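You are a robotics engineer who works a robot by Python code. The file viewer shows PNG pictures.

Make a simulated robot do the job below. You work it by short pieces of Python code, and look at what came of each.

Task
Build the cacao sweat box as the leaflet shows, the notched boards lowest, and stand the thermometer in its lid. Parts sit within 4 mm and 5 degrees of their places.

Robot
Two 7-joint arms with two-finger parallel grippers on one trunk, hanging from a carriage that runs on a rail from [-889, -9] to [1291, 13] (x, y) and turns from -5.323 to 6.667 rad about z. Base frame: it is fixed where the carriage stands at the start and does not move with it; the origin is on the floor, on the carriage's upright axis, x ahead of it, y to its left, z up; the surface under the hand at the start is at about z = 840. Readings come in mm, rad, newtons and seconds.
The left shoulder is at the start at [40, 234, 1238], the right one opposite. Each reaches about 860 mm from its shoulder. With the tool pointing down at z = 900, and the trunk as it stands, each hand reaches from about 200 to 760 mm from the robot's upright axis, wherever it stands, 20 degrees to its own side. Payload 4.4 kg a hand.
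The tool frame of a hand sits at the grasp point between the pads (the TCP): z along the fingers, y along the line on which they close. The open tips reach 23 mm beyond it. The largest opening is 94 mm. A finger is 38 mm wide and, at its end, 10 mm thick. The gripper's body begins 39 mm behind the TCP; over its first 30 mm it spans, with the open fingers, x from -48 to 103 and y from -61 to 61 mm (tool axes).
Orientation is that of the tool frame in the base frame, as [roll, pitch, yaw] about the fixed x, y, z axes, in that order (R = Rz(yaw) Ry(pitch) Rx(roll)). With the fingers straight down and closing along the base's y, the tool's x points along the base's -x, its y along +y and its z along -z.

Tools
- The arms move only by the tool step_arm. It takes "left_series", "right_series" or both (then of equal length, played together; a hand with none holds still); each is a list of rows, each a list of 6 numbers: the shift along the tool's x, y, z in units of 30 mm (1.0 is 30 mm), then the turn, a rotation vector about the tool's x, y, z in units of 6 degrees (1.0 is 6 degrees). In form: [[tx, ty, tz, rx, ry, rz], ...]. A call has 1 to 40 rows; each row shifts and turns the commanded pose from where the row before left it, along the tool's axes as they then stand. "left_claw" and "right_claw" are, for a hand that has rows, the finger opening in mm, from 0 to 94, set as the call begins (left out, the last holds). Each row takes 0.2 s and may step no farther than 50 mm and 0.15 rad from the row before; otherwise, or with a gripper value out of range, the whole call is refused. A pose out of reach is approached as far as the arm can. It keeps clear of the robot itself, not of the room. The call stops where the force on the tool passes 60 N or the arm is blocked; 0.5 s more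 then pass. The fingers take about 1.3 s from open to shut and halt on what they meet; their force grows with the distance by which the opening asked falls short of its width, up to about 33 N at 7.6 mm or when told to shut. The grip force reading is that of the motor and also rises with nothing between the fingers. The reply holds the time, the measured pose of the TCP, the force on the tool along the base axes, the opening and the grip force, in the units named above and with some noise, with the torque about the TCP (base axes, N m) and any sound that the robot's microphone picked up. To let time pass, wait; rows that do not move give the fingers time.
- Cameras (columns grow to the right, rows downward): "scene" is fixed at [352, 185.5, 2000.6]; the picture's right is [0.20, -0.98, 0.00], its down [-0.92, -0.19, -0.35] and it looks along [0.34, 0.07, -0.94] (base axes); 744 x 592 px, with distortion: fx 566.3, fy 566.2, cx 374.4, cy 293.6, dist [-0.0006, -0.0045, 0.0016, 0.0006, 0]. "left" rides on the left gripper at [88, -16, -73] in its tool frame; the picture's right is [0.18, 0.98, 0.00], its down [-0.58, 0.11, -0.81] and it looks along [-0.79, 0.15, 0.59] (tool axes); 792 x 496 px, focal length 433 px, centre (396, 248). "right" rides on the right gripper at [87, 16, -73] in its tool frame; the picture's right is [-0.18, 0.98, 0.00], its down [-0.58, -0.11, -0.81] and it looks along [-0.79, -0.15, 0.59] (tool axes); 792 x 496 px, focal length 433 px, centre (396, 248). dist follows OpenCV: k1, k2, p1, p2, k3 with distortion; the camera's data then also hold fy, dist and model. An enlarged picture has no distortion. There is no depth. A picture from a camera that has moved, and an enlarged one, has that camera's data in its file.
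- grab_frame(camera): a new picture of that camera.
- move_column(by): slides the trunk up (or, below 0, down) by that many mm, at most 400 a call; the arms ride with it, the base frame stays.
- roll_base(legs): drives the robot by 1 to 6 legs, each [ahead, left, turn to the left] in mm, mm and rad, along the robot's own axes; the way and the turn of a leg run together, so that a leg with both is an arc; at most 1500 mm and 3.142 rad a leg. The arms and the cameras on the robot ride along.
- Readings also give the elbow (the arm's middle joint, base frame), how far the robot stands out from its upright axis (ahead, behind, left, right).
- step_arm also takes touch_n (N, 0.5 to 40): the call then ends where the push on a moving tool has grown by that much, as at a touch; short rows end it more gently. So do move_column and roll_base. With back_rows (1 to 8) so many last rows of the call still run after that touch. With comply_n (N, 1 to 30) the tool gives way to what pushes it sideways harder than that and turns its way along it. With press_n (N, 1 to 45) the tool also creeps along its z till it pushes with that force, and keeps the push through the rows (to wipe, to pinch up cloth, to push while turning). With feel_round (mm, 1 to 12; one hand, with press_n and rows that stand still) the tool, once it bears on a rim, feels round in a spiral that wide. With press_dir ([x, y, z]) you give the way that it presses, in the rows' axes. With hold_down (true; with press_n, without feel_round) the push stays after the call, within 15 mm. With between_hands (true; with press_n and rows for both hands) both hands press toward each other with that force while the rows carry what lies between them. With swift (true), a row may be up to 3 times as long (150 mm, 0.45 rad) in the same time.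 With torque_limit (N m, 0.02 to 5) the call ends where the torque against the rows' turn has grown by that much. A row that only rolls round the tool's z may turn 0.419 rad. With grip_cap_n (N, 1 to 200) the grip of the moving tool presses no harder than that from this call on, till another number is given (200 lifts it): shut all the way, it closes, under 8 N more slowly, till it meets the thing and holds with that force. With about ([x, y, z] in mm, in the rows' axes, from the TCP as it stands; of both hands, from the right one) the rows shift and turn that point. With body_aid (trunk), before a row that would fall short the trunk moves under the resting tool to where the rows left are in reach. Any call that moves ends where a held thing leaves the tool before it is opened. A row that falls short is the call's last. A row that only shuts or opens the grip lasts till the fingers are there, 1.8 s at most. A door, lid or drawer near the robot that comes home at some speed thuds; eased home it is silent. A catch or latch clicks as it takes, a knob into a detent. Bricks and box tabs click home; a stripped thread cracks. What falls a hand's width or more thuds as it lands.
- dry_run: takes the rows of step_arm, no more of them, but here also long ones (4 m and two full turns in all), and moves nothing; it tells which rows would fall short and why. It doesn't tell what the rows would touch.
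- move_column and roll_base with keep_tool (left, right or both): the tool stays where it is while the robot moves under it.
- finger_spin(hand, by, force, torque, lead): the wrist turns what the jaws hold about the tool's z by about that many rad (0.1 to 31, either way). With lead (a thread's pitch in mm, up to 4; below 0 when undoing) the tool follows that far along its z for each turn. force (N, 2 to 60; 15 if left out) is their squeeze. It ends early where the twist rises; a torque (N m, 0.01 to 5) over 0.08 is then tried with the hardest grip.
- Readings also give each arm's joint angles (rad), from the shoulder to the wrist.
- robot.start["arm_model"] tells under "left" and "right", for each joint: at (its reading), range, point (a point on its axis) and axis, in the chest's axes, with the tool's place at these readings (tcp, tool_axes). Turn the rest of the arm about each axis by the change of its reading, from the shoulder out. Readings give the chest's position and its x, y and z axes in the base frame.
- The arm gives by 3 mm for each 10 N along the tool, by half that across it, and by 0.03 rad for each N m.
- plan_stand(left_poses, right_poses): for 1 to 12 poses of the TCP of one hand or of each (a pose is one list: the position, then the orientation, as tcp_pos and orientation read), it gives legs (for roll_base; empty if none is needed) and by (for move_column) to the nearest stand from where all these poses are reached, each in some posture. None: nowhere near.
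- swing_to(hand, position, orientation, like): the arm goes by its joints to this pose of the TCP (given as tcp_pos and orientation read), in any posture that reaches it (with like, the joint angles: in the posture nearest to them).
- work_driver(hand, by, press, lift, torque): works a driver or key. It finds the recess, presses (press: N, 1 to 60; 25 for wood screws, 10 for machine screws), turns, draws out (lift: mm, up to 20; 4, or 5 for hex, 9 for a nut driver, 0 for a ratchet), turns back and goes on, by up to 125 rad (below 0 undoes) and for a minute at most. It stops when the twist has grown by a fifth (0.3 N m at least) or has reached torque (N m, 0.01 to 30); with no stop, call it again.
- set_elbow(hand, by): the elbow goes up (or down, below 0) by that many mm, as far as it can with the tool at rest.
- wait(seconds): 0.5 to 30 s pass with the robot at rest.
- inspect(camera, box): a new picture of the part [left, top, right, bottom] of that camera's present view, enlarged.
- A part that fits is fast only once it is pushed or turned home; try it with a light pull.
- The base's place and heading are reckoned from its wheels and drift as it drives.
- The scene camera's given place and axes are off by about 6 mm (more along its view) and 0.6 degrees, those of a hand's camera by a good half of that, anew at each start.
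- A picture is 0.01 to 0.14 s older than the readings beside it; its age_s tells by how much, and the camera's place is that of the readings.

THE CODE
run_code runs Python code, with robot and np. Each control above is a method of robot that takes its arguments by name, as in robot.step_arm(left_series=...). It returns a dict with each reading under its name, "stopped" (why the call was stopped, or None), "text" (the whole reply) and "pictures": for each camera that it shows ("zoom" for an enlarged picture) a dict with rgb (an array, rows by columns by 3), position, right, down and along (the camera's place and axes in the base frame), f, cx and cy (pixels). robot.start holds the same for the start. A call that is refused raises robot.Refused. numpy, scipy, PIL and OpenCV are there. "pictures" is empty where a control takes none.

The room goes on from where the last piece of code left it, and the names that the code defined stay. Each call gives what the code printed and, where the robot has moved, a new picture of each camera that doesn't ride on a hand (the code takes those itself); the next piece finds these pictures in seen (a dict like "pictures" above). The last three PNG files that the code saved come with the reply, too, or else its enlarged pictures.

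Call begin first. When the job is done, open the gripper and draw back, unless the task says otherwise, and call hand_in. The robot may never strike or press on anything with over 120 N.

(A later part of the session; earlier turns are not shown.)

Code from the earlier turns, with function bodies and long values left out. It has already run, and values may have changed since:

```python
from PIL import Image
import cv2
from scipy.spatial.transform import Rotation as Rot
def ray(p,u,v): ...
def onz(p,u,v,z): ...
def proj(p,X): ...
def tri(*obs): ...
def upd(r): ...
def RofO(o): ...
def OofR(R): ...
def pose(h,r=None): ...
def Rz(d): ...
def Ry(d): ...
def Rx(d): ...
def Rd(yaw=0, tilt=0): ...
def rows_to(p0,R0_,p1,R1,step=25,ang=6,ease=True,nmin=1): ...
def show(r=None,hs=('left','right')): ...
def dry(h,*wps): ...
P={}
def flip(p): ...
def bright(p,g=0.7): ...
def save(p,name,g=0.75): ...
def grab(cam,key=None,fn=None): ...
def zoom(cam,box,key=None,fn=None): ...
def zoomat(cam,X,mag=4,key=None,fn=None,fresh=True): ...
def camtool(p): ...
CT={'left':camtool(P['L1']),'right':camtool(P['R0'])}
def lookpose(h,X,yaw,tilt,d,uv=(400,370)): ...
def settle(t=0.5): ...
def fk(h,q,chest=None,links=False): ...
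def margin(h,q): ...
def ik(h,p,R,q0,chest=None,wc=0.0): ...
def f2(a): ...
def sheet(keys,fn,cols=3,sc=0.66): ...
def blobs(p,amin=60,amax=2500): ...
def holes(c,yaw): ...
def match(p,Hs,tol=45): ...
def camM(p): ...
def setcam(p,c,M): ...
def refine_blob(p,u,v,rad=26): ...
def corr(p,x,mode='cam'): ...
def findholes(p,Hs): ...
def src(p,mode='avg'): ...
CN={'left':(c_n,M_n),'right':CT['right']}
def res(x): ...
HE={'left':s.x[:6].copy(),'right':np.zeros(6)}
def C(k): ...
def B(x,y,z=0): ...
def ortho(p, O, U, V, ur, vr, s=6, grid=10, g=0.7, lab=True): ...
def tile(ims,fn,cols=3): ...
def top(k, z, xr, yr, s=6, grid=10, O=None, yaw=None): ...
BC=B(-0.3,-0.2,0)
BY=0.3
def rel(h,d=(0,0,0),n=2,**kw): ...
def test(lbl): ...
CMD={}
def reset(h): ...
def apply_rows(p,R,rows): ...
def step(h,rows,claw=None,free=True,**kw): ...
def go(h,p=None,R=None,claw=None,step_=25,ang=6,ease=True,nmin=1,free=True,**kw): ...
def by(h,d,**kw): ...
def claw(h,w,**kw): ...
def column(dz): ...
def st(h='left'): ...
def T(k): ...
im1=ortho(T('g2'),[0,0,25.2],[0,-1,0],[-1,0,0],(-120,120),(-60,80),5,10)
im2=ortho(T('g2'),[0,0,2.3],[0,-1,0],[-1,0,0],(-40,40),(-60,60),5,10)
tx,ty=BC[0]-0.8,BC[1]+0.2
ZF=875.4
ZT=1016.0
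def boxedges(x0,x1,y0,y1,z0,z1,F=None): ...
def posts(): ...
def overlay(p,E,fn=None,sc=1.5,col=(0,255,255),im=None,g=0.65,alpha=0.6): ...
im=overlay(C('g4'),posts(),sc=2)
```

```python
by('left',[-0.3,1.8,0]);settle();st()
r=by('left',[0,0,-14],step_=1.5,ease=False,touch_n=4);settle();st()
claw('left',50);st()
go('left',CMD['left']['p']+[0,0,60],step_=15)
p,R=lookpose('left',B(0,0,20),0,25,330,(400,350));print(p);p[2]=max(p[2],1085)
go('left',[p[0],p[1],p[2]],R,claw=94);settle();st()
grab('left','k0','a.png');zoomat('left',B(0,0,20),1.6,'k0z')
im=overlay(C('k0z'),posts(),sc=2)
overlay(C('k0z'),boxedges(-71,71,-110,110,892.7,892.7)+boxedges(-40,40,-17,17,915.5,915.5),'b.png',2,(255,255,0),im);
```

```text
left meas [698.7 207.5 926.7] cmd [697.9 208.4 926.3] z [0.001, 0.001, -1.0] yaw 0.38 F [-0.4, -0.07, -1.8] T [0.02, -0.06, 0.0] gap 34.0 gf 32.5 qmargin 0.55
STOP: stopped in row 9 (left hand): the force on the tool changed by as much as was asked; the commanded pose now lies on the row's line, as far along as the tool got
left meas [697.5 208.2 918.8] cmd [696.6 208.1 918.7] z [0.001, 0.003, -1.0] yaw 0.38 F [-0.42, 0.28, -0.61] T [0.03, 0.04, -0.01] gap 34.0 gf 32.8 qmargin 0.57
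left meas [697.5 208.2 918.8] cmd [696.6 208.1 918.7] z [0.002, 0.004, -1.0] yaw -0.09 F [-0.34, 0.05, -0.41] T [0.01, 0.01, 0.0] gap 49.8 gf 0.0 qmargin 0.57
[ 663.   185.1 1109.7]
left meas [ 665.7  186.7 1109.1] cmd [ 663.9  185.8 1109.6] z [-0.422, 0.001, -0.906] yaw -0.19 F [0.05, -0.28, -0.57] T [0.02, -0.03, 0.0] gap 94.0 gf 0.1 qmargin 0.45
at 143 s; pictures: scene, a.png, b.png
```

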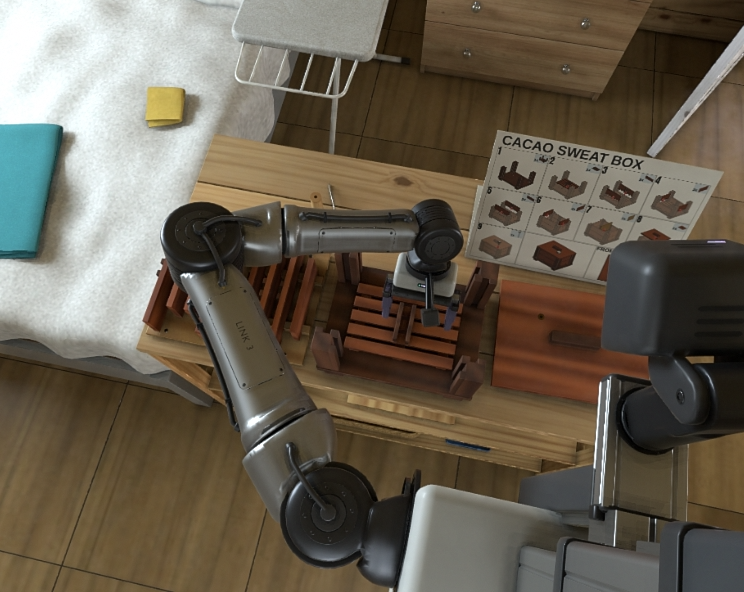

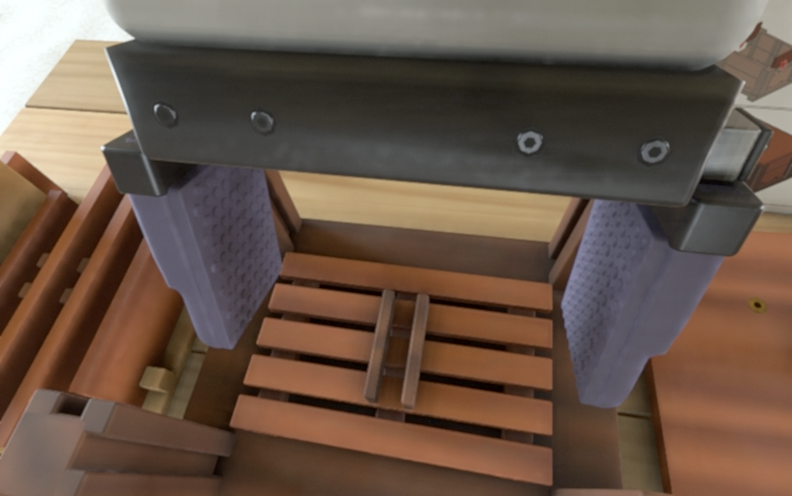

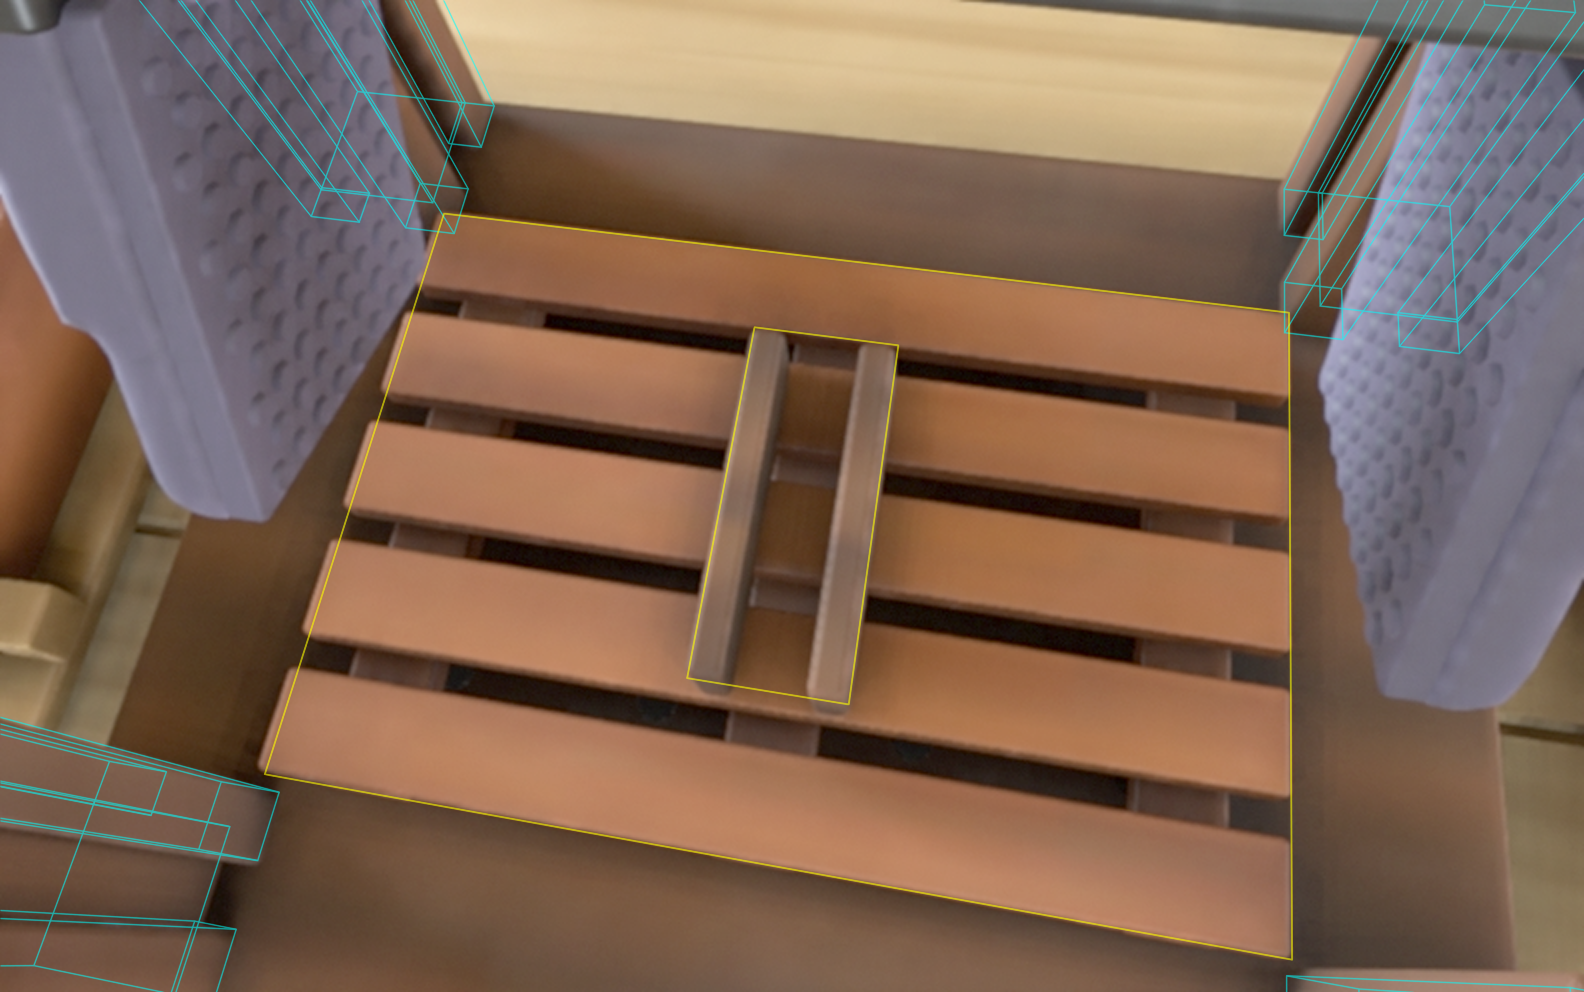

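```python
keys=[]
for name,X,yaw,tilt,d in [('rk0',[700,470,925],8,22,330),('rk1',[700,650,925],8,22,330),('rk2',[705,620,925],-80,22,360),('rk3',[705,500,925],80,22,360)]:
    p,R=lookpose('left',X,yaw,tilt,d,(400,350));p[2]=max(p[2],1100)
    print(name,p,dry('left',(p,R)))
    r=go('left',p,R,step_=30,ang=8);settle();st()
    grab('left',name);zoom('left',[150,186,645,496],name+'z');keys+=[name+'z']
sheet(keys,'a.png',2,1)
```

```text
rk0 [ 656.7  441.8 1137.1] every row is in reach
left meas [ 654.9  442.2 1136.9] cmd [ 656.1  442.1 1137.1] z [-0.372, -0.055, -0.926] yaw 7.87 F [0.14, -0.16, 0.06] T [-0.03, -0.02, 0.03] gap 94.0 gf 0.1 qmargin 0.27
rk1 [ 656.7  621.8 1137.1] every row is in reach
left meas [ 655.5  623.1 1135.8] cmd [ 656.4  622.1 1136.7] z [-0.371, -0.056, -0.927] yaw 7.89 F [-0.01, -0.29, 0.2] T [-0.01, 0.01, -0.02] gap 94.0 gf 0.1 qmargin 0.18
rk2 [ 670.5  670.7 1165.5] every row is in reach
left meas [ 671.1  670.2 1165.1] cmd [ 670.7  670.7 1165.4] z [-0.07, 0.365, -0.928] yaw -79.60 F [0.11, 0.51, 0.16] T [0.01, 0.02, 0.04] gap 94.0 gf 0.0 qmargin 0.38
rk3 [ 720.1  440.5 1165.5] every row is in reach
left meas [ 719.5  439.3 1165. ] cmd [ 719.9  440.3 1165.4] z [-0.068, -0.369, -0.927] yaw 79.81 F [0.1, 0.02, 0.49] T [0.0, 0.01, 0.0] gap 94.0 gf 0.0 qmargin 0.54
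at 158 s; pictures: scene, a.png
```

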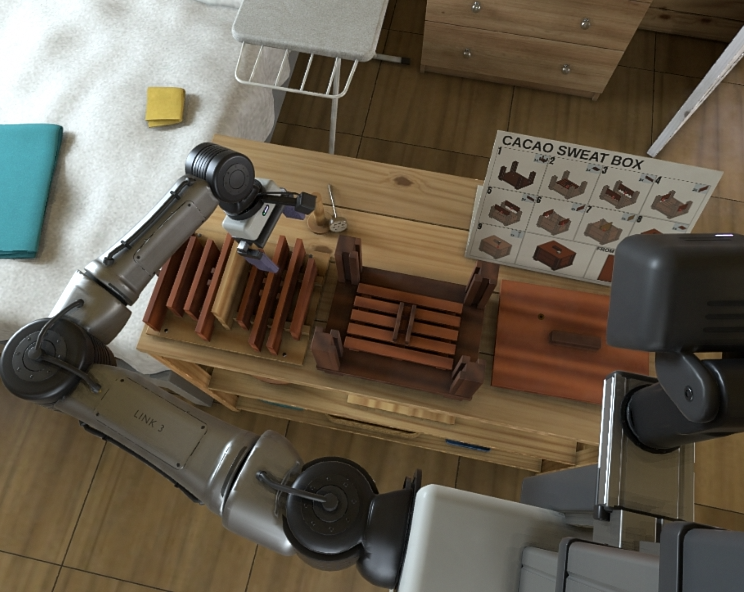

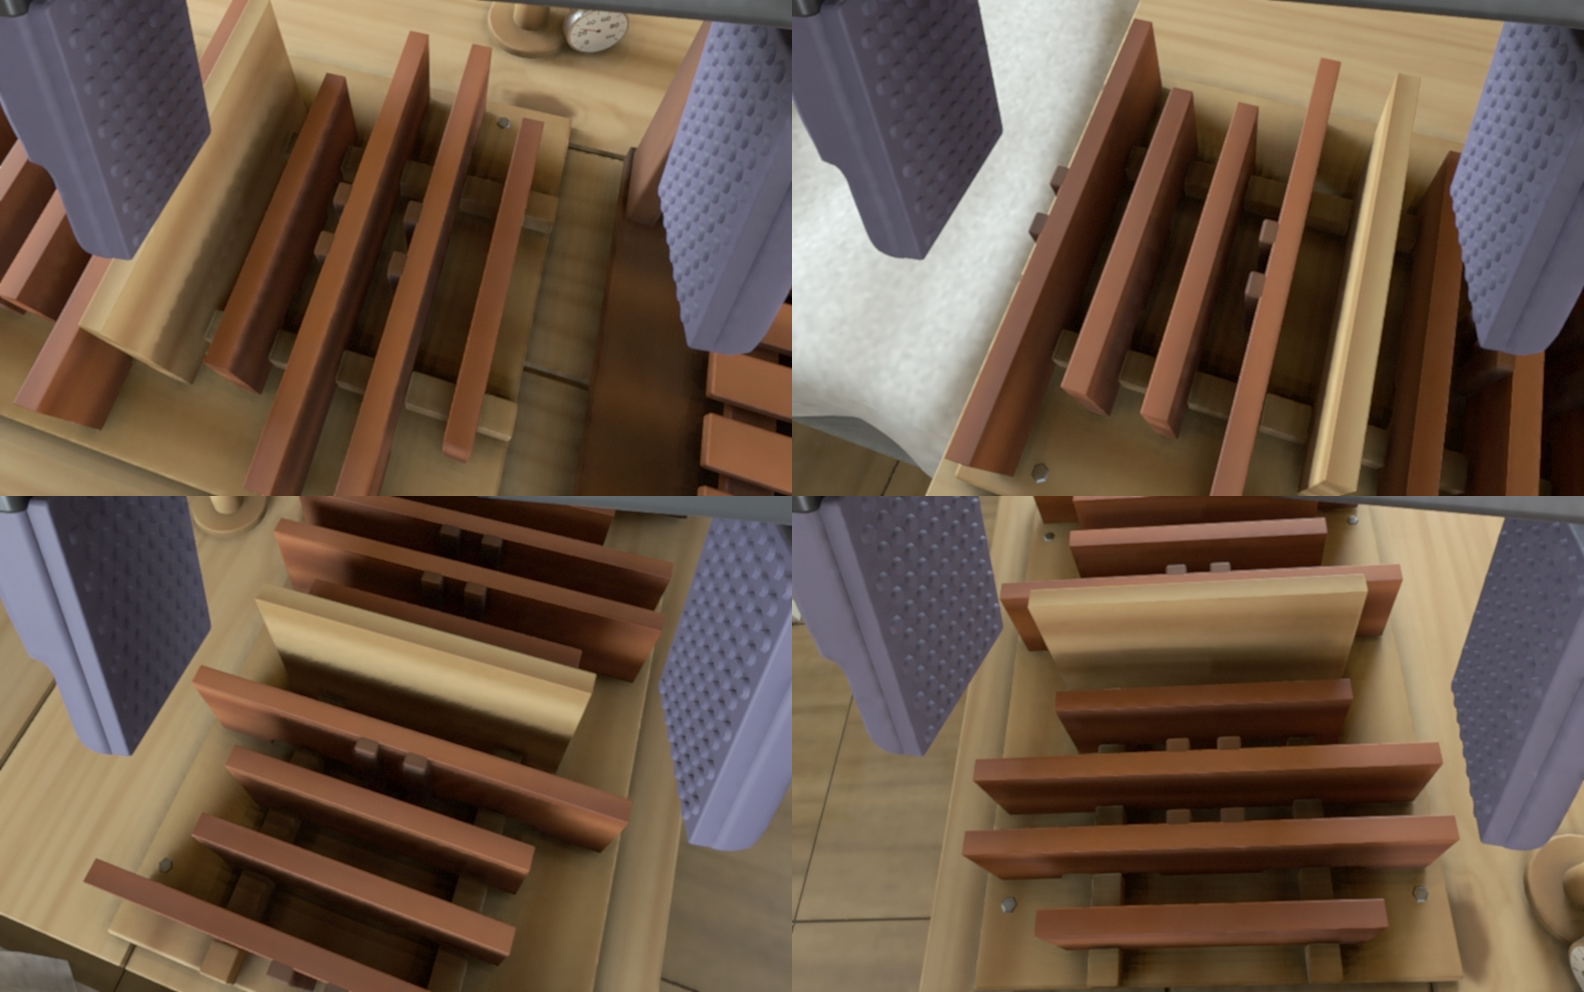

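```python
def o(k,u,v): return (C(k),u%792,v%496)
O_={'1f':[o('rk1z',1143,21),o('rk2z',91,869)],
'2f':[o('rk1z',1183,90),o('rk2z',198,823)],'2n':[o('rk1z',1072,388),o('rk2z',514,937)],
'3f':[o('rk1z',1249,104),o('rk2z',231,755),o('rk3z',1326,525)],'3n':[o('rk1z',1151,415),o('rk2z',533,855),o('rk3z',1070,538)],
'4f':[o('rk1z',1331,60),o('rk2z',198,675),o('rk3z',1401,572)],'4n':[o('rk0z',25,405),o('rk2z',628,808),o('rk3z',1001,591)],
'5f':[o('rk1z',1409,76),o('rk2z',261,594),o('rk3z',1366,583)],'5n':[o('rk0z',92,329),o('rk2z',594,681),o('rk3z',1028,598)],
'6f':[o('rk0z',336,75),o('rk3z',1351,687)],'6n':[o('rk0z',214,362),o('rk3z',1057,700)],
'7f':[o('rk0z',419,34),o('rk2z',279,526),o('rk3z',1440,752)],'7n':[o('rk2z',661,621),o('rk3z',975,769)],
'8f':[o('rk0z',481,46),o('rk3z',1456,826)],'8n':[o('rk2z',672,570),o('rk3z',963,841)],
'9f':[o('rk0z',534,121),o('rk3z',1386,908)],'9n':[o('rk0z',455,450),o('rk3z',1037,919)]}
TP={}
for k,v in O_.items():
    TP[k],e=tri(*v);print(k,TP[k],e)
for i in '23456789':
    d=TP[i+'f']-TP[i+'n'];print(i,(TP[i+'f']+TP[i+'n'])/2,'len %.1f yaw %.2f'%(np.linalg.norm(d),np.degrees(np.arctan2(d[1],d[0]))))
print('screw',tri(o('rk0z',504,123),o('rk3z',1421,894)),tri(o('rk1z',1040,472),o('rk3z',1049,537)))
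```

```text
1f [826.5 721.4 922.1] [0.2, 0.2]
2f [787.7 684.3 921.8] [0.3, 0.3]
2n [628.5 681.2 930.1] [0.5, 0.5]
3f [789.4 647.2 919.2] [1.4, 0.4, 1.0]
3n [628.7 644.4 921. ] [2.7, 1.2, 1.7]
4f [830.  611.2 917.8] [1.6, 0.6, 1.1]
4n [589.4 606.5 920.8] [1.6, 1.2, 1.5]
5f [796.7 574.1 965.4] [1.6, 1.0, 0.8]
5n [622.9 569.8 968.8] [0.6, 0.9, 0.7]
6f [790.5 537.3 918.1] [0.3, 0.3]
6n [630.  535.  918.9] [1.3, 1.3]
7f [831.  500.6 917.4] [0.6, 0.1, 0.6]
7n [591.4 495.7 919.7] [1.0, 1.0]
8f [831.6 463.9 917.8] [0.8, 0.8]
8n [591.2 459.3 920. ] [0.8, 0.8]
9f [792.4 426.5 917.6] [0.7, 0.7]
9n [629.5 424.5 912.5] [0.1, 0.1]
2 [708.1 682.7 926. ] len 159.4 yaw 1.13
3 [709.1 645.8 920.1] len 160.7 yaw 0.98
4 [709.7 608.9 919.3] len 240.6 yaw 1.13
5 [709.8 571.9 967.1] len 173.9 yaw 1.40
6 [710.3 536.2 918.5] len 160.5 yaw 0.82
7 [711.2 498.2 918.6] len 239.6 yaw 1.16
8 [711.4 461.6 918.9] len 240.5 yaw 1.08
9 [710.9 425.5 915. ] len 163.0 yaw 0.70
screw (array([827.3, 444. , 846.2]), [0.8, 0.8]) (array([592.9, 700.9, 847.2]), [1.9, 1.9])
at 158 s; pictures: none, as the robot has not moved
```

```python
RC=np.array([710.0,572.2,918.5]);RY=1.1
tile([top('rk0z',918.5,(-130,130),(-165,15),3.9,10,RC,RY),top('rk1z',918.5,(-130,130),(-15,175),3.9,10,RC,RY)],'a.png',2)
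tile([top('rk3z',918.5,(-130,130),(-165,15),3.9,10,RC,RY),top('rk2z',918.5,(-130,130),(-15,175),3.9,10,RC,RY)],'b.png',2)
```

```text
at 158 s; pictures: a.png, b.png
```

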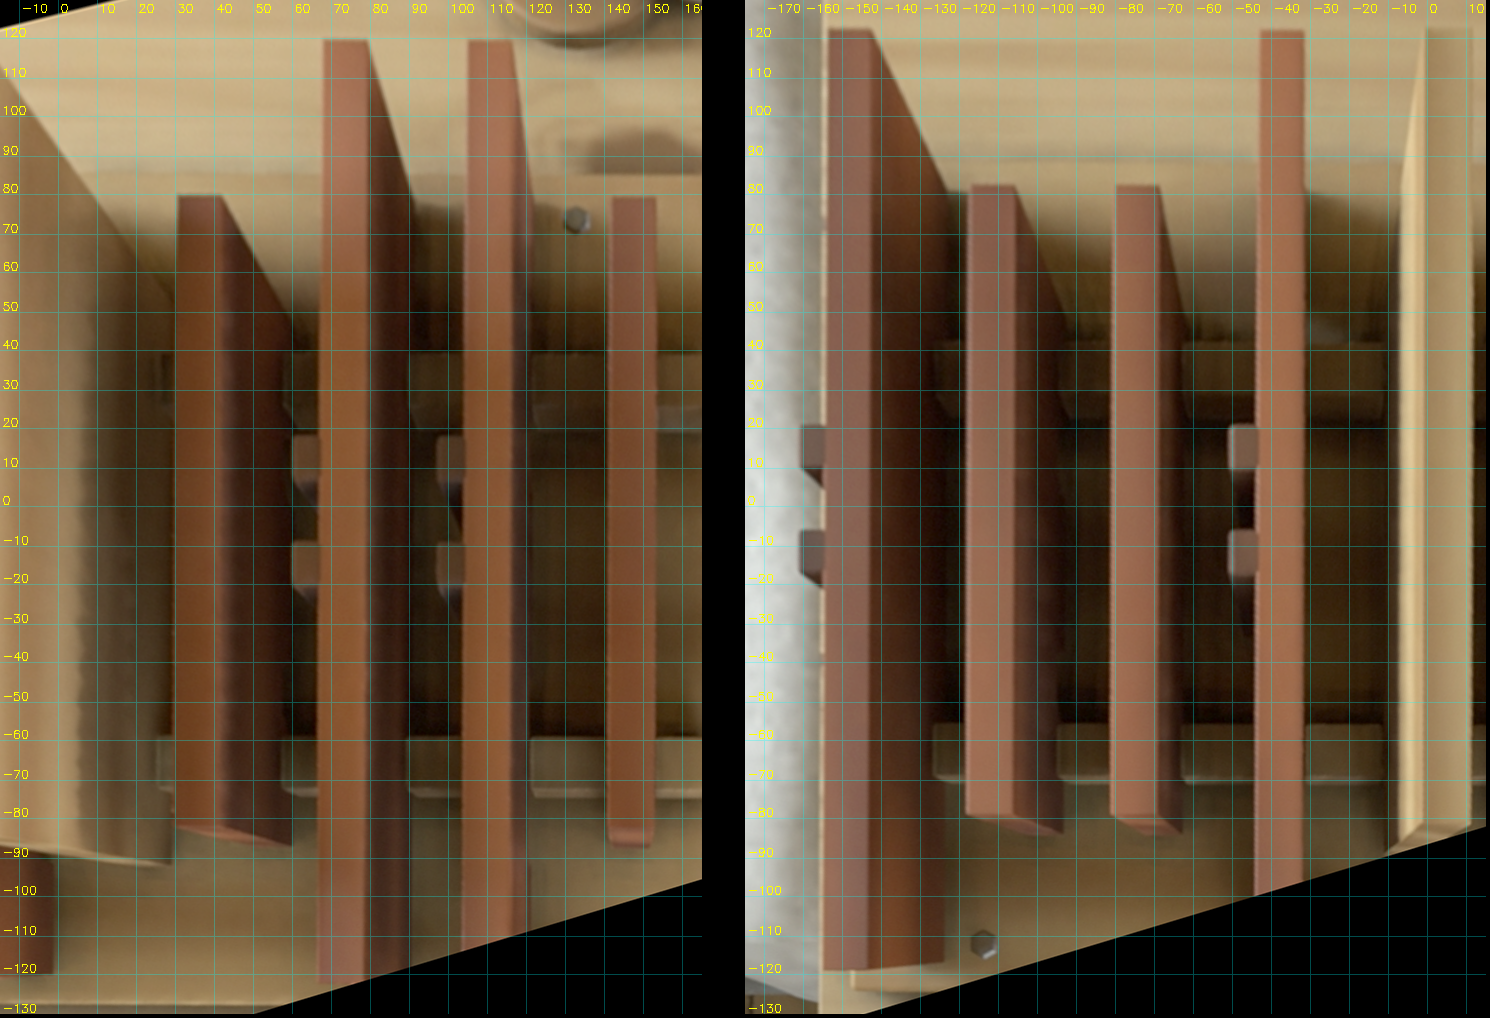

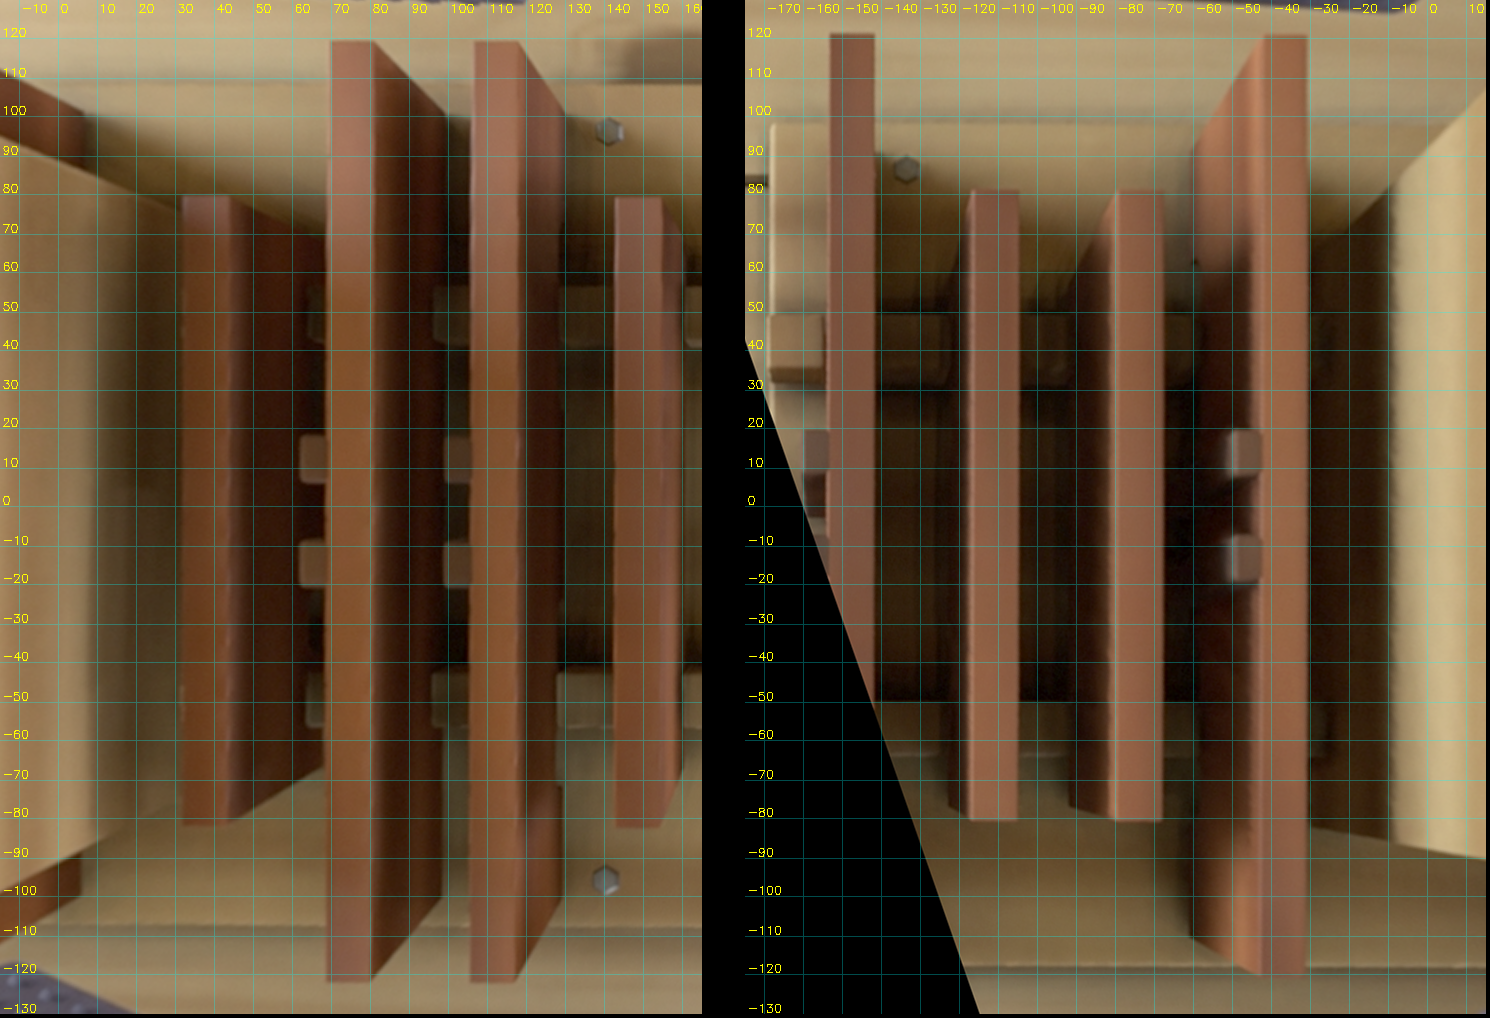

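```python
RY=0.9
def RK(i,x=0,dy=0,z=918.5): 
    p=RC+Rz(RY)@np.array([x,37*(5-i)+dy,0]);p[2]=z;return p
for name,p,R in [('far',[794,-45,1075],Rd(90,0)),('near',[604,-45,1075],Rd(90,0)),('park',[640,-250,1150],Rd(60)),('shortR',[470,73,1075],Rd(0)),('lid0',[740,-150,900],Rd(0)),('lid90',[740,-150,900],Rd(90)),('lid-90',[740,-150,900],Rd(-90)),('box90',[699,207,1060],Rd(90)),('box0',[699,207,1060],Rd(0)),('box180',[699,207,1060],Rd(180))]:
    out=[]
    for q0 in ([1.3,0.8,-1.4,1.9,1.5,-1.5,0.5],[1.3,0.8,-1.4,1.9,-1.3,1.5,-2],[1.3,0.8,-1.4,1.9,-1.3,1.5,2]):
        q,e=ik('right',np.array(p,float),R,np.array(q0),None,wc=3);print(name,round(margin('right',q).min(),2),round(e,1),f2(q),np.round(fk('right',q,None,True)[3]))
```

```text
far 0.63 0.0 [1.48, 0.39, -1.74, 1.69, 1.46, -1.38, -0.25] [ 686. -346. 1303.]
far 0.0 60.8 [1.94, 0.16, -2.38, 1.88, -1.57, 0.77, -3.0] [ 686. -272. 1452.]
far 0.12 0.0 [1.39, 0.4, -1.62, 1.69, -1.75, 1.47, 2.88] [ 681. -349. 1274.]
near 0.22 0.0 [1.49, 0.42, -1.85, 2.29, 1.31, -1.39, 0.34] [ 683. -355. 1303.]
near 0.22 0.0 [1.65, 0.36, -2.0, 2.29, -1.79, 1.22, -2.76] [ 690. -338. 1354.]
near 0.0 36.7 [0.7, 0.41, -1.08, 2.26, -2.19, 2.01, 3.0] [ 571. -355. 1079.]
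park 0.1 0.1 [1.62, 1.11, -1.73, 2.41, 1.5, -1.48, 0.26] [ 525. -554. 1345.]
park 0.1 0.1 [1.67, 1.11, -1.79, 2.41, -1.64, 1.45, -2.88] [ 525. -554. 1352.]
park 0.0 61.2 [2.32, 0.94, -2.57, 2.27, -1.31, 1.02, 3.0] [ 521. -524. 1481.]
shortR 0.23 0.0 [1.38, -0.09, -1.82, 2.28, 1.28, -1.52, 2.41] [ 691. -167. 1263.]
shortR 0.23 0.0 [1.44, -0.11, -1.85, 2.28, -1.85, 1.45, -0.71] [ 694. -161. 1283.]
shortR 0.23 0.0 [1.38, -0.09, -1.82, 2.28, 1.28, -1.52, 2.41] [ 691. -167. 1263.]
lid0 0.7 0.0 [0.99, 0.63, -1.59, 1.73, 1.03, -1.3, 1.18] [ 598. -427. 1163.]
lid0 0.78 0.0 [1.1, 0.62, -1.74, 1.73, -2.05, 1.22, -1.9] [ 615. -425. 1189.]
lid0 0.0 160.6 [1.47, 0.43, -2.57, 1.42, -0.41, 0.33, 3.0] [ 673. -373. 1280.]
lid90 0.7 0.0 [0.99, 0.63, -1.59, 1.73, 1.04, -1.3, -0.39] [ 599. -427. 1163.]
lid90 0.0 23.3 [1.62, 0.3, -2.57, 1.8, -1.92, 0.62, -3.0] [ 693. -327. 1332.]
lid90 0.37 0.0 [0.77, 0.6, -1.28, 1.73, -2.24, 1.48, 2.64] [ 562. -420. 1112.]
lid-90 0.41 0.0 [0.61, 0.55, -1.05, 1.73, 0.79, -1.6, 2.53] [ 534. -404. 1075.]
lid-90 0.77 0.0 [1.08, 0.62, -1.71, 1.73, -2.06, 1.23, -0.34] [ 612. -425. 1183.]
lid-90 0.77 0.0 [1.08, 0.62, -1.71, 1.73, -2.06, 1.23, -0.34] [ 612. -425. 1183.]
box90 0.17 0.0 [1.37, -0.23, -1.69, 1.35, 1.39, -1.46, 0.03] [ 679. -117. 1264.]
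box90 0.0 16.7 [1.55, -0.25, -1.89, 1.41, -1.57, 1.25, -3.0] [ 684. -109. 1322.]
box90 0.0 13.6 [1.83, -0.4, -2.24, 1.33, -1.02, 0.92, 3.0] [ 658.  -63. 1407.]
box0 0.17 0.0 [1.37, -0.23, -1.69, 1.35, 1.39, -1.46, 1.6] [ 679. -117. 1263.]
box0 0.17 0.0 [1.39, -0.23, -1.71, 1.35, -1.72, 1.44, -1.53] [ 680. -116. 1270.]
box0 0.17 0.0 [1.37, -0.23, -1.69, 1.35, 1.39, -1.46, 1.6] [ 679. -117. 1263.]
box180 0.17 0.0 [1.37, -0.23, -1.69, 1.35, 1.39, -1.46, -1.54] [ 679. -117. 1264.]
box180 0.17 0.0 [1.39, -0.23, -1.71, 1.35, -1.73, 1.44, 1.61] [ 680. -116. 1270.]
box180 0.17 0.0 [1.39, -0.23, -1.71, 1.35, -1.73, 1.44, 1.61] [ 680. -116. 1270.]
at 158 s; pictures: none, as the robot has not moved
```

```python
st('right')
pt=np.array([720,-280,1260.]);q,e=ik('right',pt,Rd(45),np.array([1.6,1.0,-1.6,2.0,1.5,-1.5,0.3]),wc=3);print(f2(q),e)
r=upd(robot.swing_to(hand='right',position=list(map(float,pt)),orientation=[float(x) for x in OofR(Rd(45))],like=[float(x) for x in q]));reset('right');show()
```

```text
right meas [ 670.3 -325.3 1318.3] cmd [ 669.2 -325.1 1317.8] z [-0.0, 0.0, -1.0] yaw 0.15 F [0.18, 0.1, 0.1] T [0.01, 0.0, 0.0] gap 94.0 gf 0.0 qmargin 0.13
[1.97, 1.06, -1.81, 2.11, 1.8, -1.57, 0.25] 0.011622020727763216
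left p [ 719.5  439.4 1165. ] z [-0.068, -0.369, -0.927] yaw 79.81 F [0.0, -0.7, 0.6] T [0.01, -0.01, -0.02] gap 94.0 gf 0.0 
   q [1.363, 1.398, -1.396, 1.813, 1.904, -1.466, 1.78] elb [417.9, 602.2, 1323.9]
right p [ 718.5 -280.3 1259.8] z [-0.001, -0.002, -1.0] yaw 45.01 F [0.7, 0.5, 0.7] T [0.03, 0.01, -0.02] gap 94.0 gf 0.0 
   q [1.908, 1.066, -1.724, 2.11, 1.78, -1.611, 0.253] elb [526.1, -543.0, 1401.8]
at 164 s; pictures: scene
```

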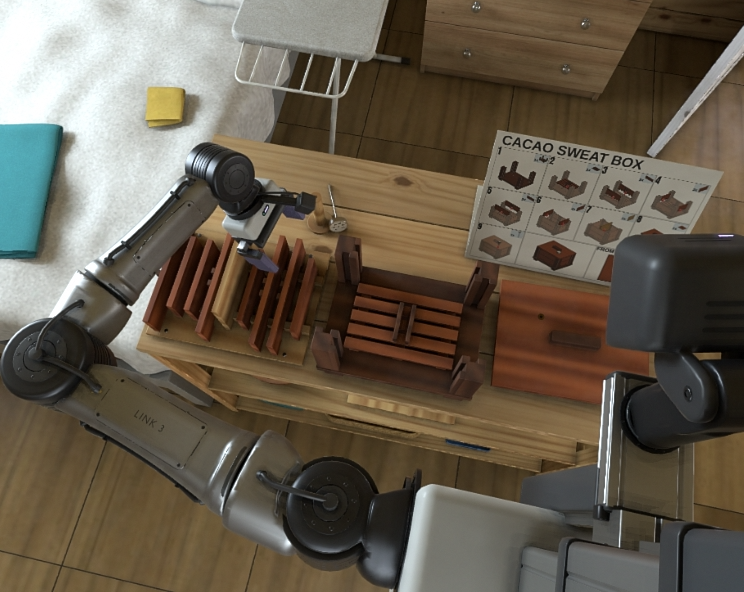

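```python
CN['right']=(np.array([87.5,16,-73.]),CT['right'][1])
go('left',[720,300,1130],Rd(0),claw=30,ang=8)
go('left',[790,230,985],Rd(0));settle();st()
go('right',[811.5,-60,1085],Rd(90,5));settle();st('right')
grab('right','hand0','a.png')
pl=pose('left')[0]
zoomat('right',pl+[-30,0,30],2.5,'hand0z','b.png')
```

```text
left meas [789.1 229.4 986. ] cmd [789.8 229.9 985.1] z [-0.001, 0.004, -1.0] yaw 0.26 F [0.21, 0.13, 0.1] T [0.01, 0.0, 0.0] gap 30.3 gf 0.1 qmargin 0.63
right meas [ 813.9  -60.6 1085.1] cmd [ 813.1  -60.3 1084.9] z [0.001, -0.084, -0.996] yaw 90.11 F [0.37, -0.14, 0.08] T [-0.01, 0.0, -0.02] gap 94.0 gf 0.0 qmargin 0.61
at 174 s; pictures: scene, a.png, b.png
```

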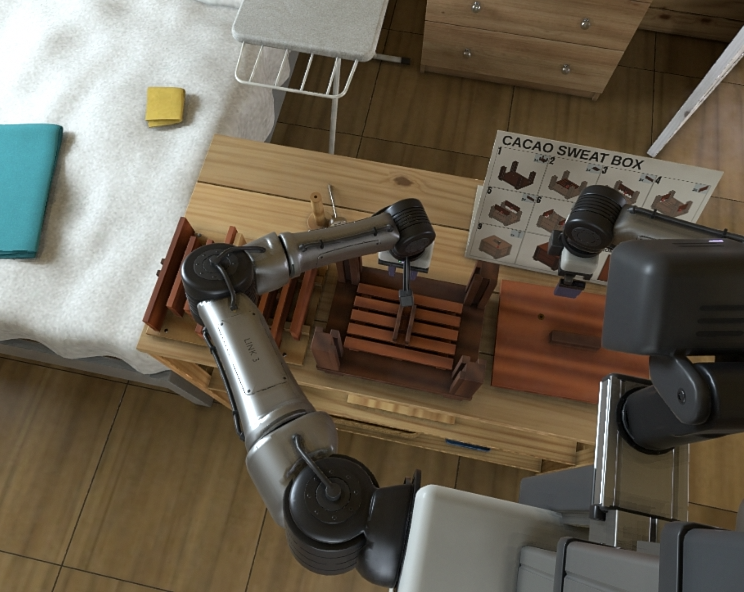

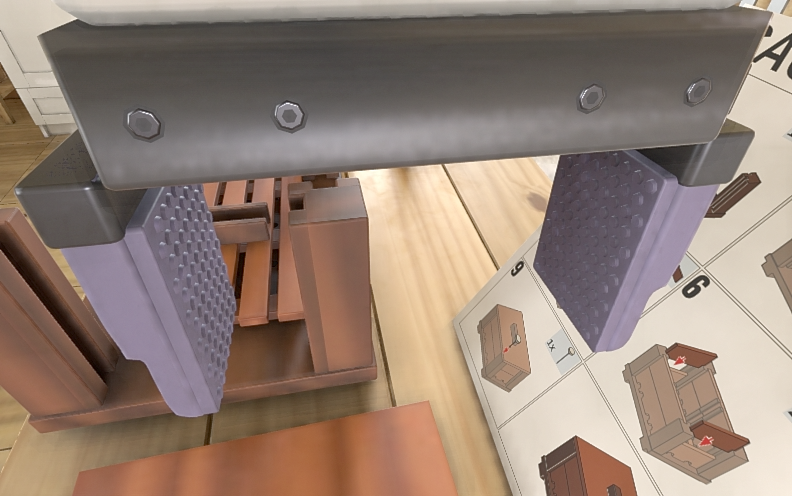

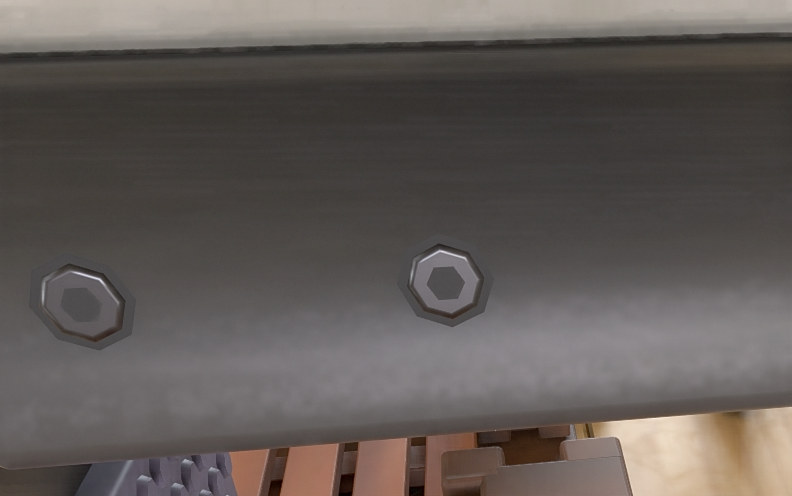

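```python
go('right',[811.5,-70,1130],Rd(90,-28));settle();st('right')
grab('right','hand0','a.png')
zoomat('right',pl+[-30,0,30],2.5,'hand0z','b.png')
tl,Rl=pose('left')
tile([ortho(C('hand0z'),tl+Rl@[0,-16,0],-Rl[:,0],-Rl[:,2],(-130,70),(-40,130),4.5,10)],'c.png',1)
```

```text
right meas [ 812.8  -69.8 1129.9] cmd [ 812.   -69.7 1130. ] z [0.002, 0.468, -0.884] yaw 89.98 F [0.32, -0.19, 0.04] T [0.02, -0.01, 0.0] gap 94.0 gf 0.1 qmargin 0.74
at 177 s; pictures: scene, a.png, b.png, c.png
```

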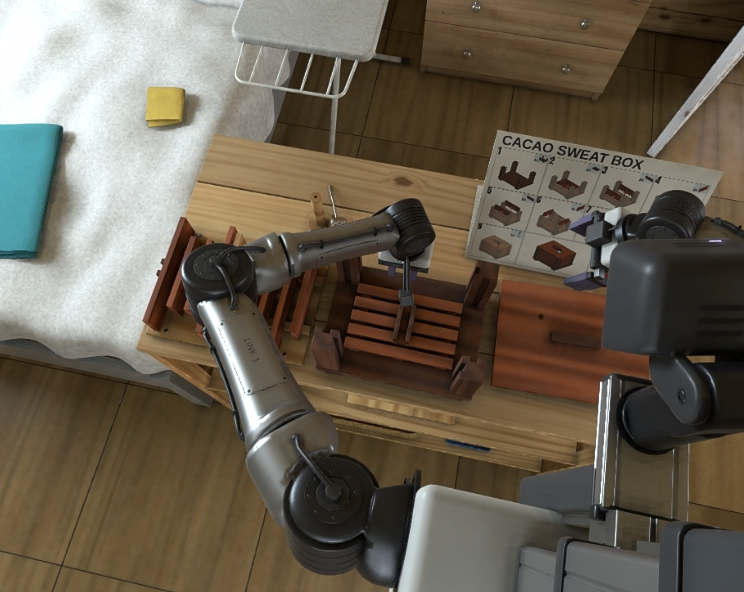

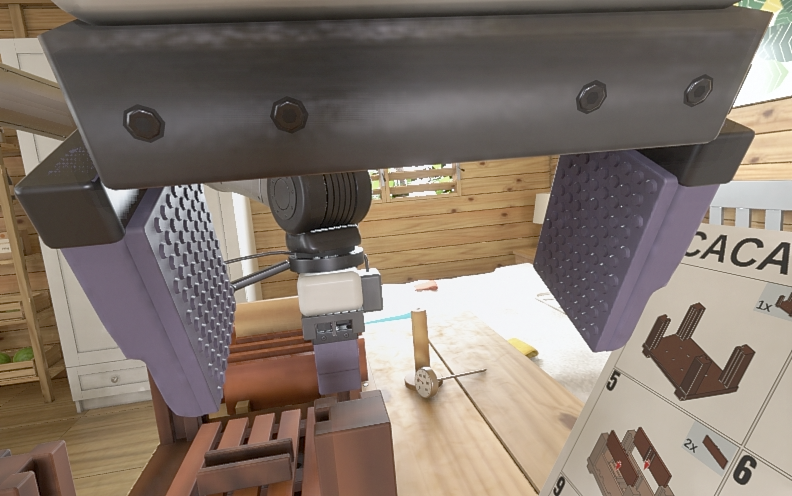

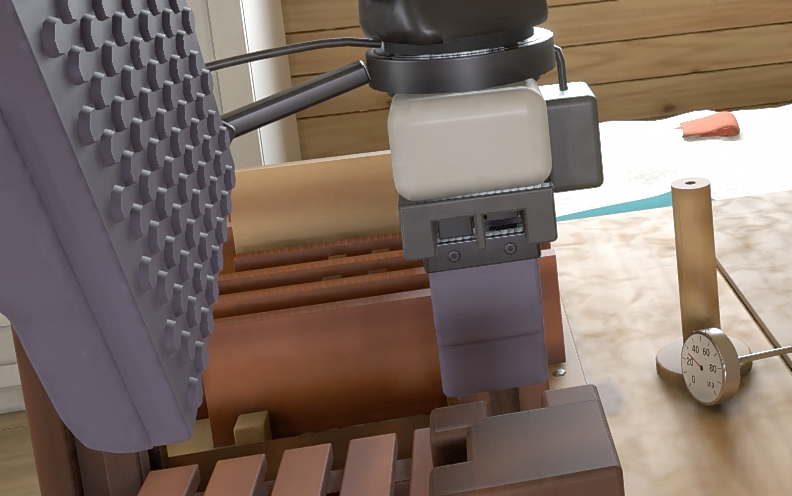

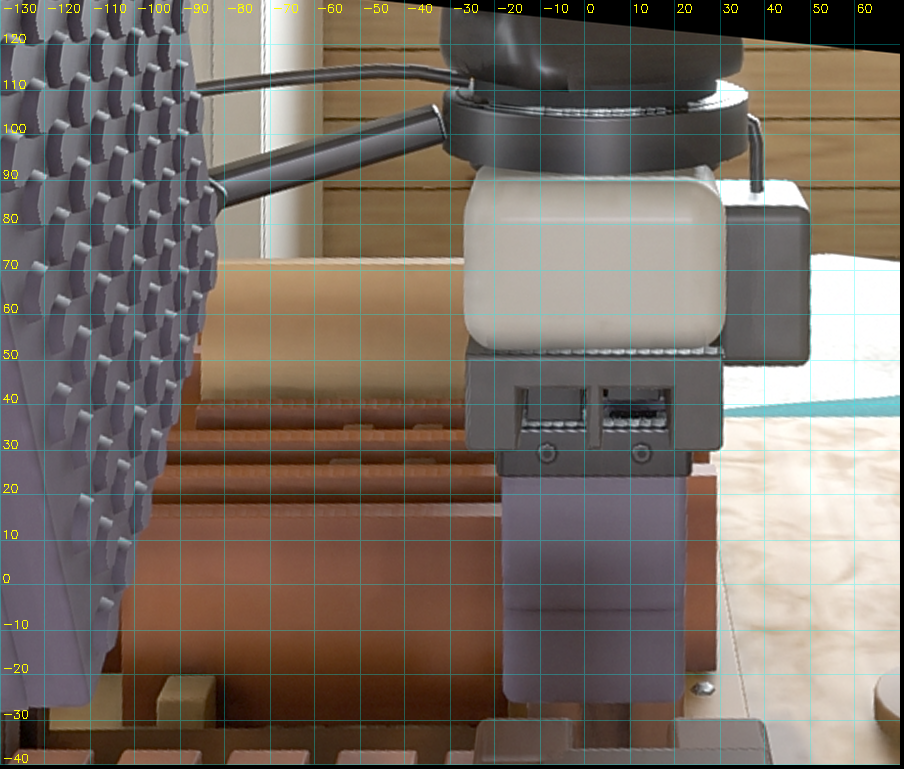

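```python
go('left',[790,230,1110],Rd(0))
def tooltop(k,zt,xr=(-70,130),yr=(-60,60),s=6,grid=5):
    return ortho(T(k),[0,0,zt],[0,-1,0],[-1,0,0],yr,xr,s,grid)
g=RK(8,0,3.5)
go('left',[g[0],g[1],1110],Rd(RY),claw=27)
go('left',[g[0],g[1],960],Rd(RY));settle();st();print(g)
grab('left','b8a','a.png');zoom('left',[264,300,560,486],'b8az')
tile([tooltop('b8az',pose('left')[0][2]-918.5,(-50,50),(-50,50),8)],'b.png',1)
```

```text
left meas [712.7 465.5 961.4] cmd [711.8 464.9 960.2] z [0.002, 0.001, -1.0] yaw 0.78 F [-0.3, -0.12, -0.35] T [0.01, 0.0, 0.01] gap 27.3 gf 0.1 qmargin 0.75
[711.7 464.7 918.5]
at 185 s; pictures: scene, a.png, b.png
```

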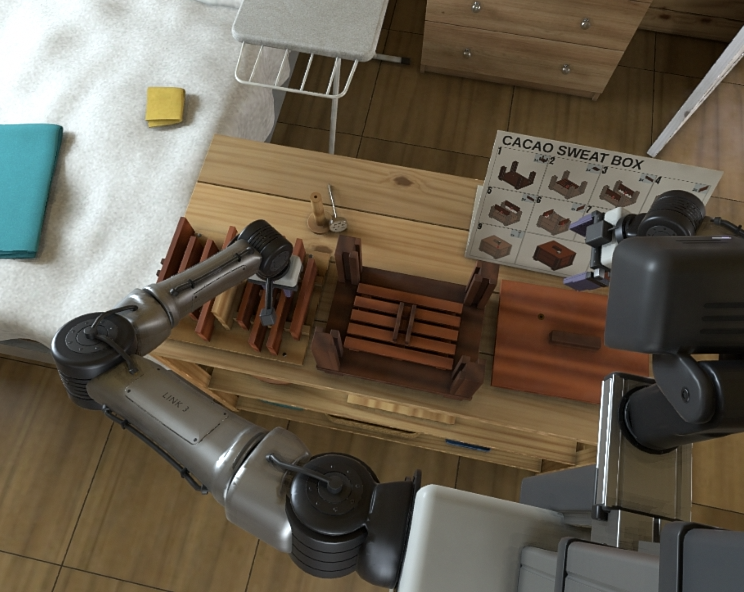

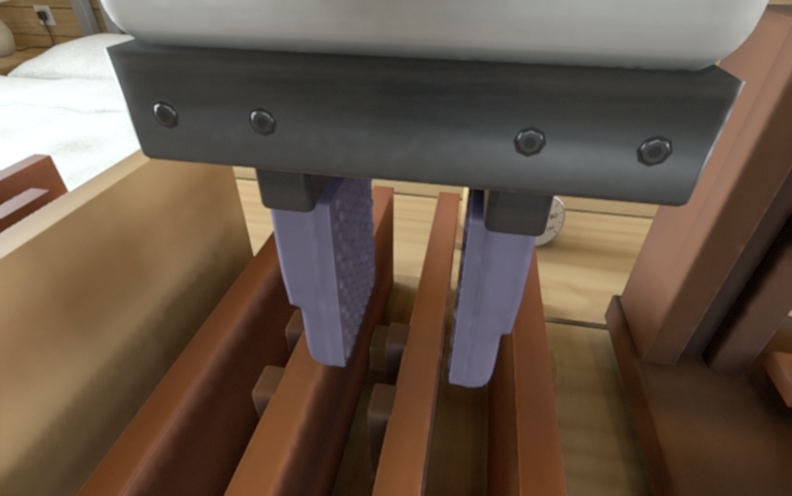

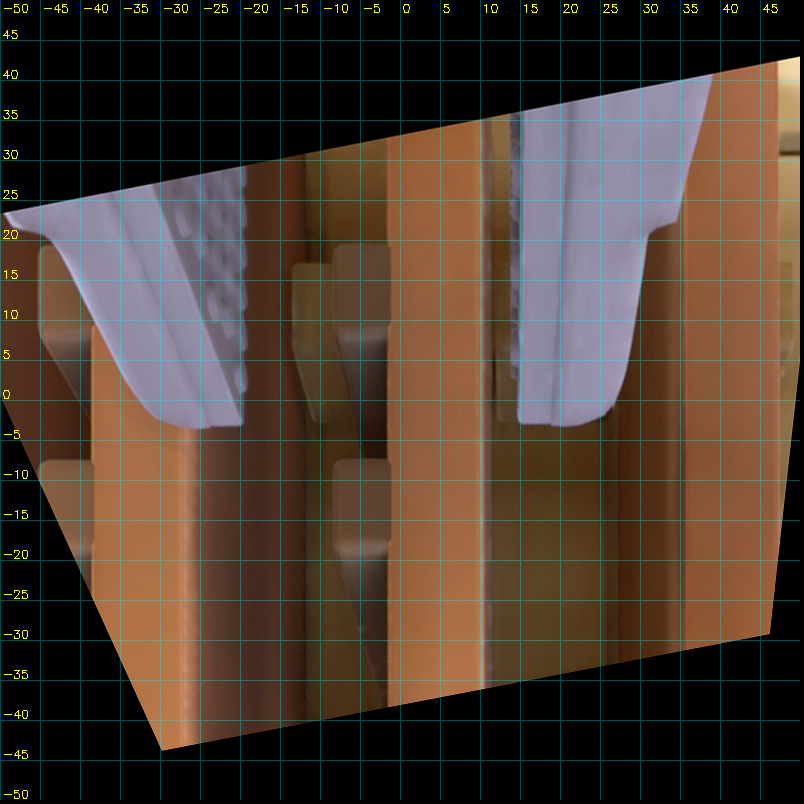

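```python
by('left',[0,-0.6,0])
c=CMD['left']['p'];go('left',[c[0],c[1],923.5],step_=5,touch_n=4);settle();st()
claw('left',0);settle(1);st()
grab('left','b8b','a.png')
```

```text
left meas [713.8 464.4 924.2] cmd [712.1 464.3 923.6] z [0.002, 0.001, -1.0] yaw 0.78 F [0.0, 0.26, -0.1] T [-0.03, -0.04, -0.01] gap 27.3 gf 0.1 qmargin 0.82
left meas [713.3 464.7 922.3] cmd [712.1 464.3 923.6] z [0.002, 0.001, -1.0] yaw 0.78 F [-0.02, 0.14, -0.06] T [0.03, -0.06, -0.01] gap 19.0 gf 32.7 qmargin 0.82
at 191 s; pictures: scene, a.png
```

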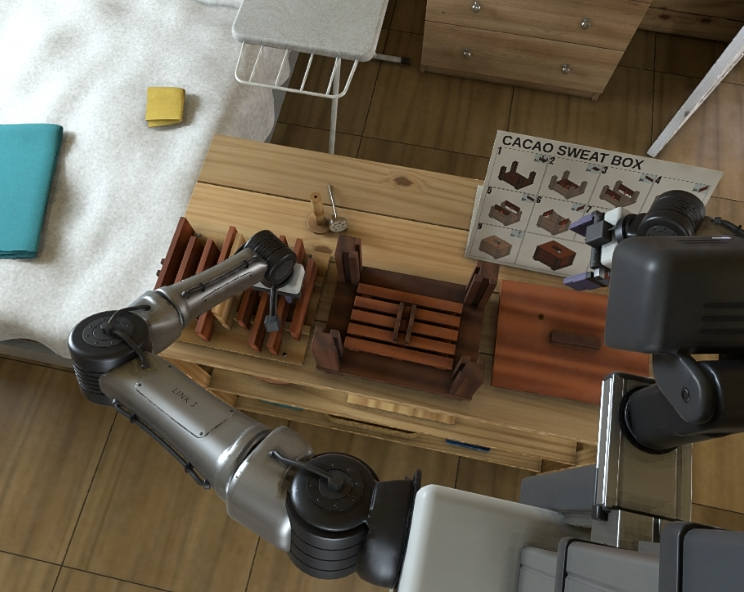

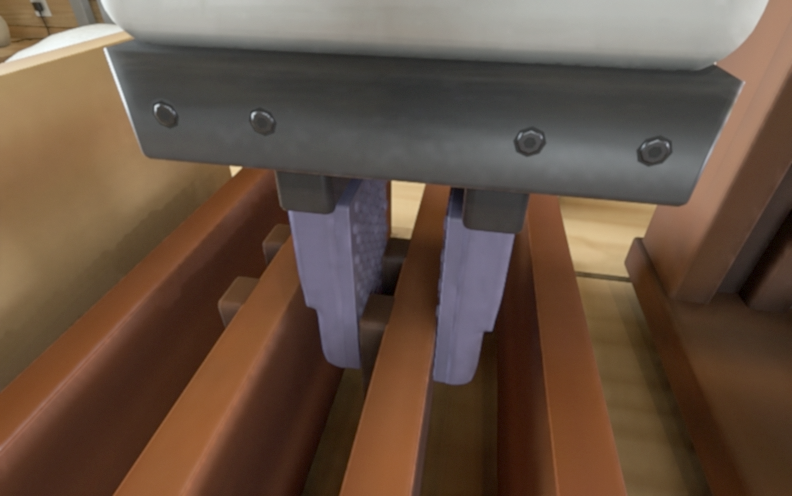

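```python
c=CMD['left']['p'].copy()
go('left',[c[0],c[1],950],step_=5);settle();st()
go('left',[c[0],c[1],1125],step_=22)
t=B(91.5,0)
print(dry('left',([t[0],t[1],1125],Rd(90+BY)),([t[0],t[1],950],Rd(90+BY))))
go('left',[t[0],t[1],1125],Rd(90+BY),step_=20,ang=6)
go('left',[t[0],t[1],1016+75+10],step_=8);settle();st()
go('right',[812,-70,1110],Rd(90,-20));settle();st('right')
grab('right','i0','a.png');zoomat('right',B(95,-120,145),6,'i0a','b.png');zoomat('right',B(95,120,140),6,'i0b','c.png')
```

```text
left meas [712.5 463.3 949.4] cmd [712.2 464.1 949.9] z [0.002, 0.001, -1.0] yaw 0.78 F [-0.09, 0.09, -0.96] T [-0.04, -0.01, -0.05] gap 19.0 gf 32.9 qmargin 0.77
every row is in reach
left meas [ 789.9  207.7 1099.4] cmd [ 790.1  207.5 1100.7] z [0.002, 0.003, -1.0] yaw 90.50 F [0.19, -0.25, -1.16] T [0.01, 0.01, 0.01] gap 19.0 gf 32.5 qmargin 0.35
right meas [ 812.4  -69.5 1110.4] cmd [ 812.1  -69.8 1110. ] z [0.001, 0.344, -0.939] yaw 89.86 F [-0.13, 0.11, 0.27] T [-0.06, 0.02, 0.0] gap 94.0 gf 0.1 qmargin 0.77
at 203 s; pictures: scene, a.png, b.png, c.png
```

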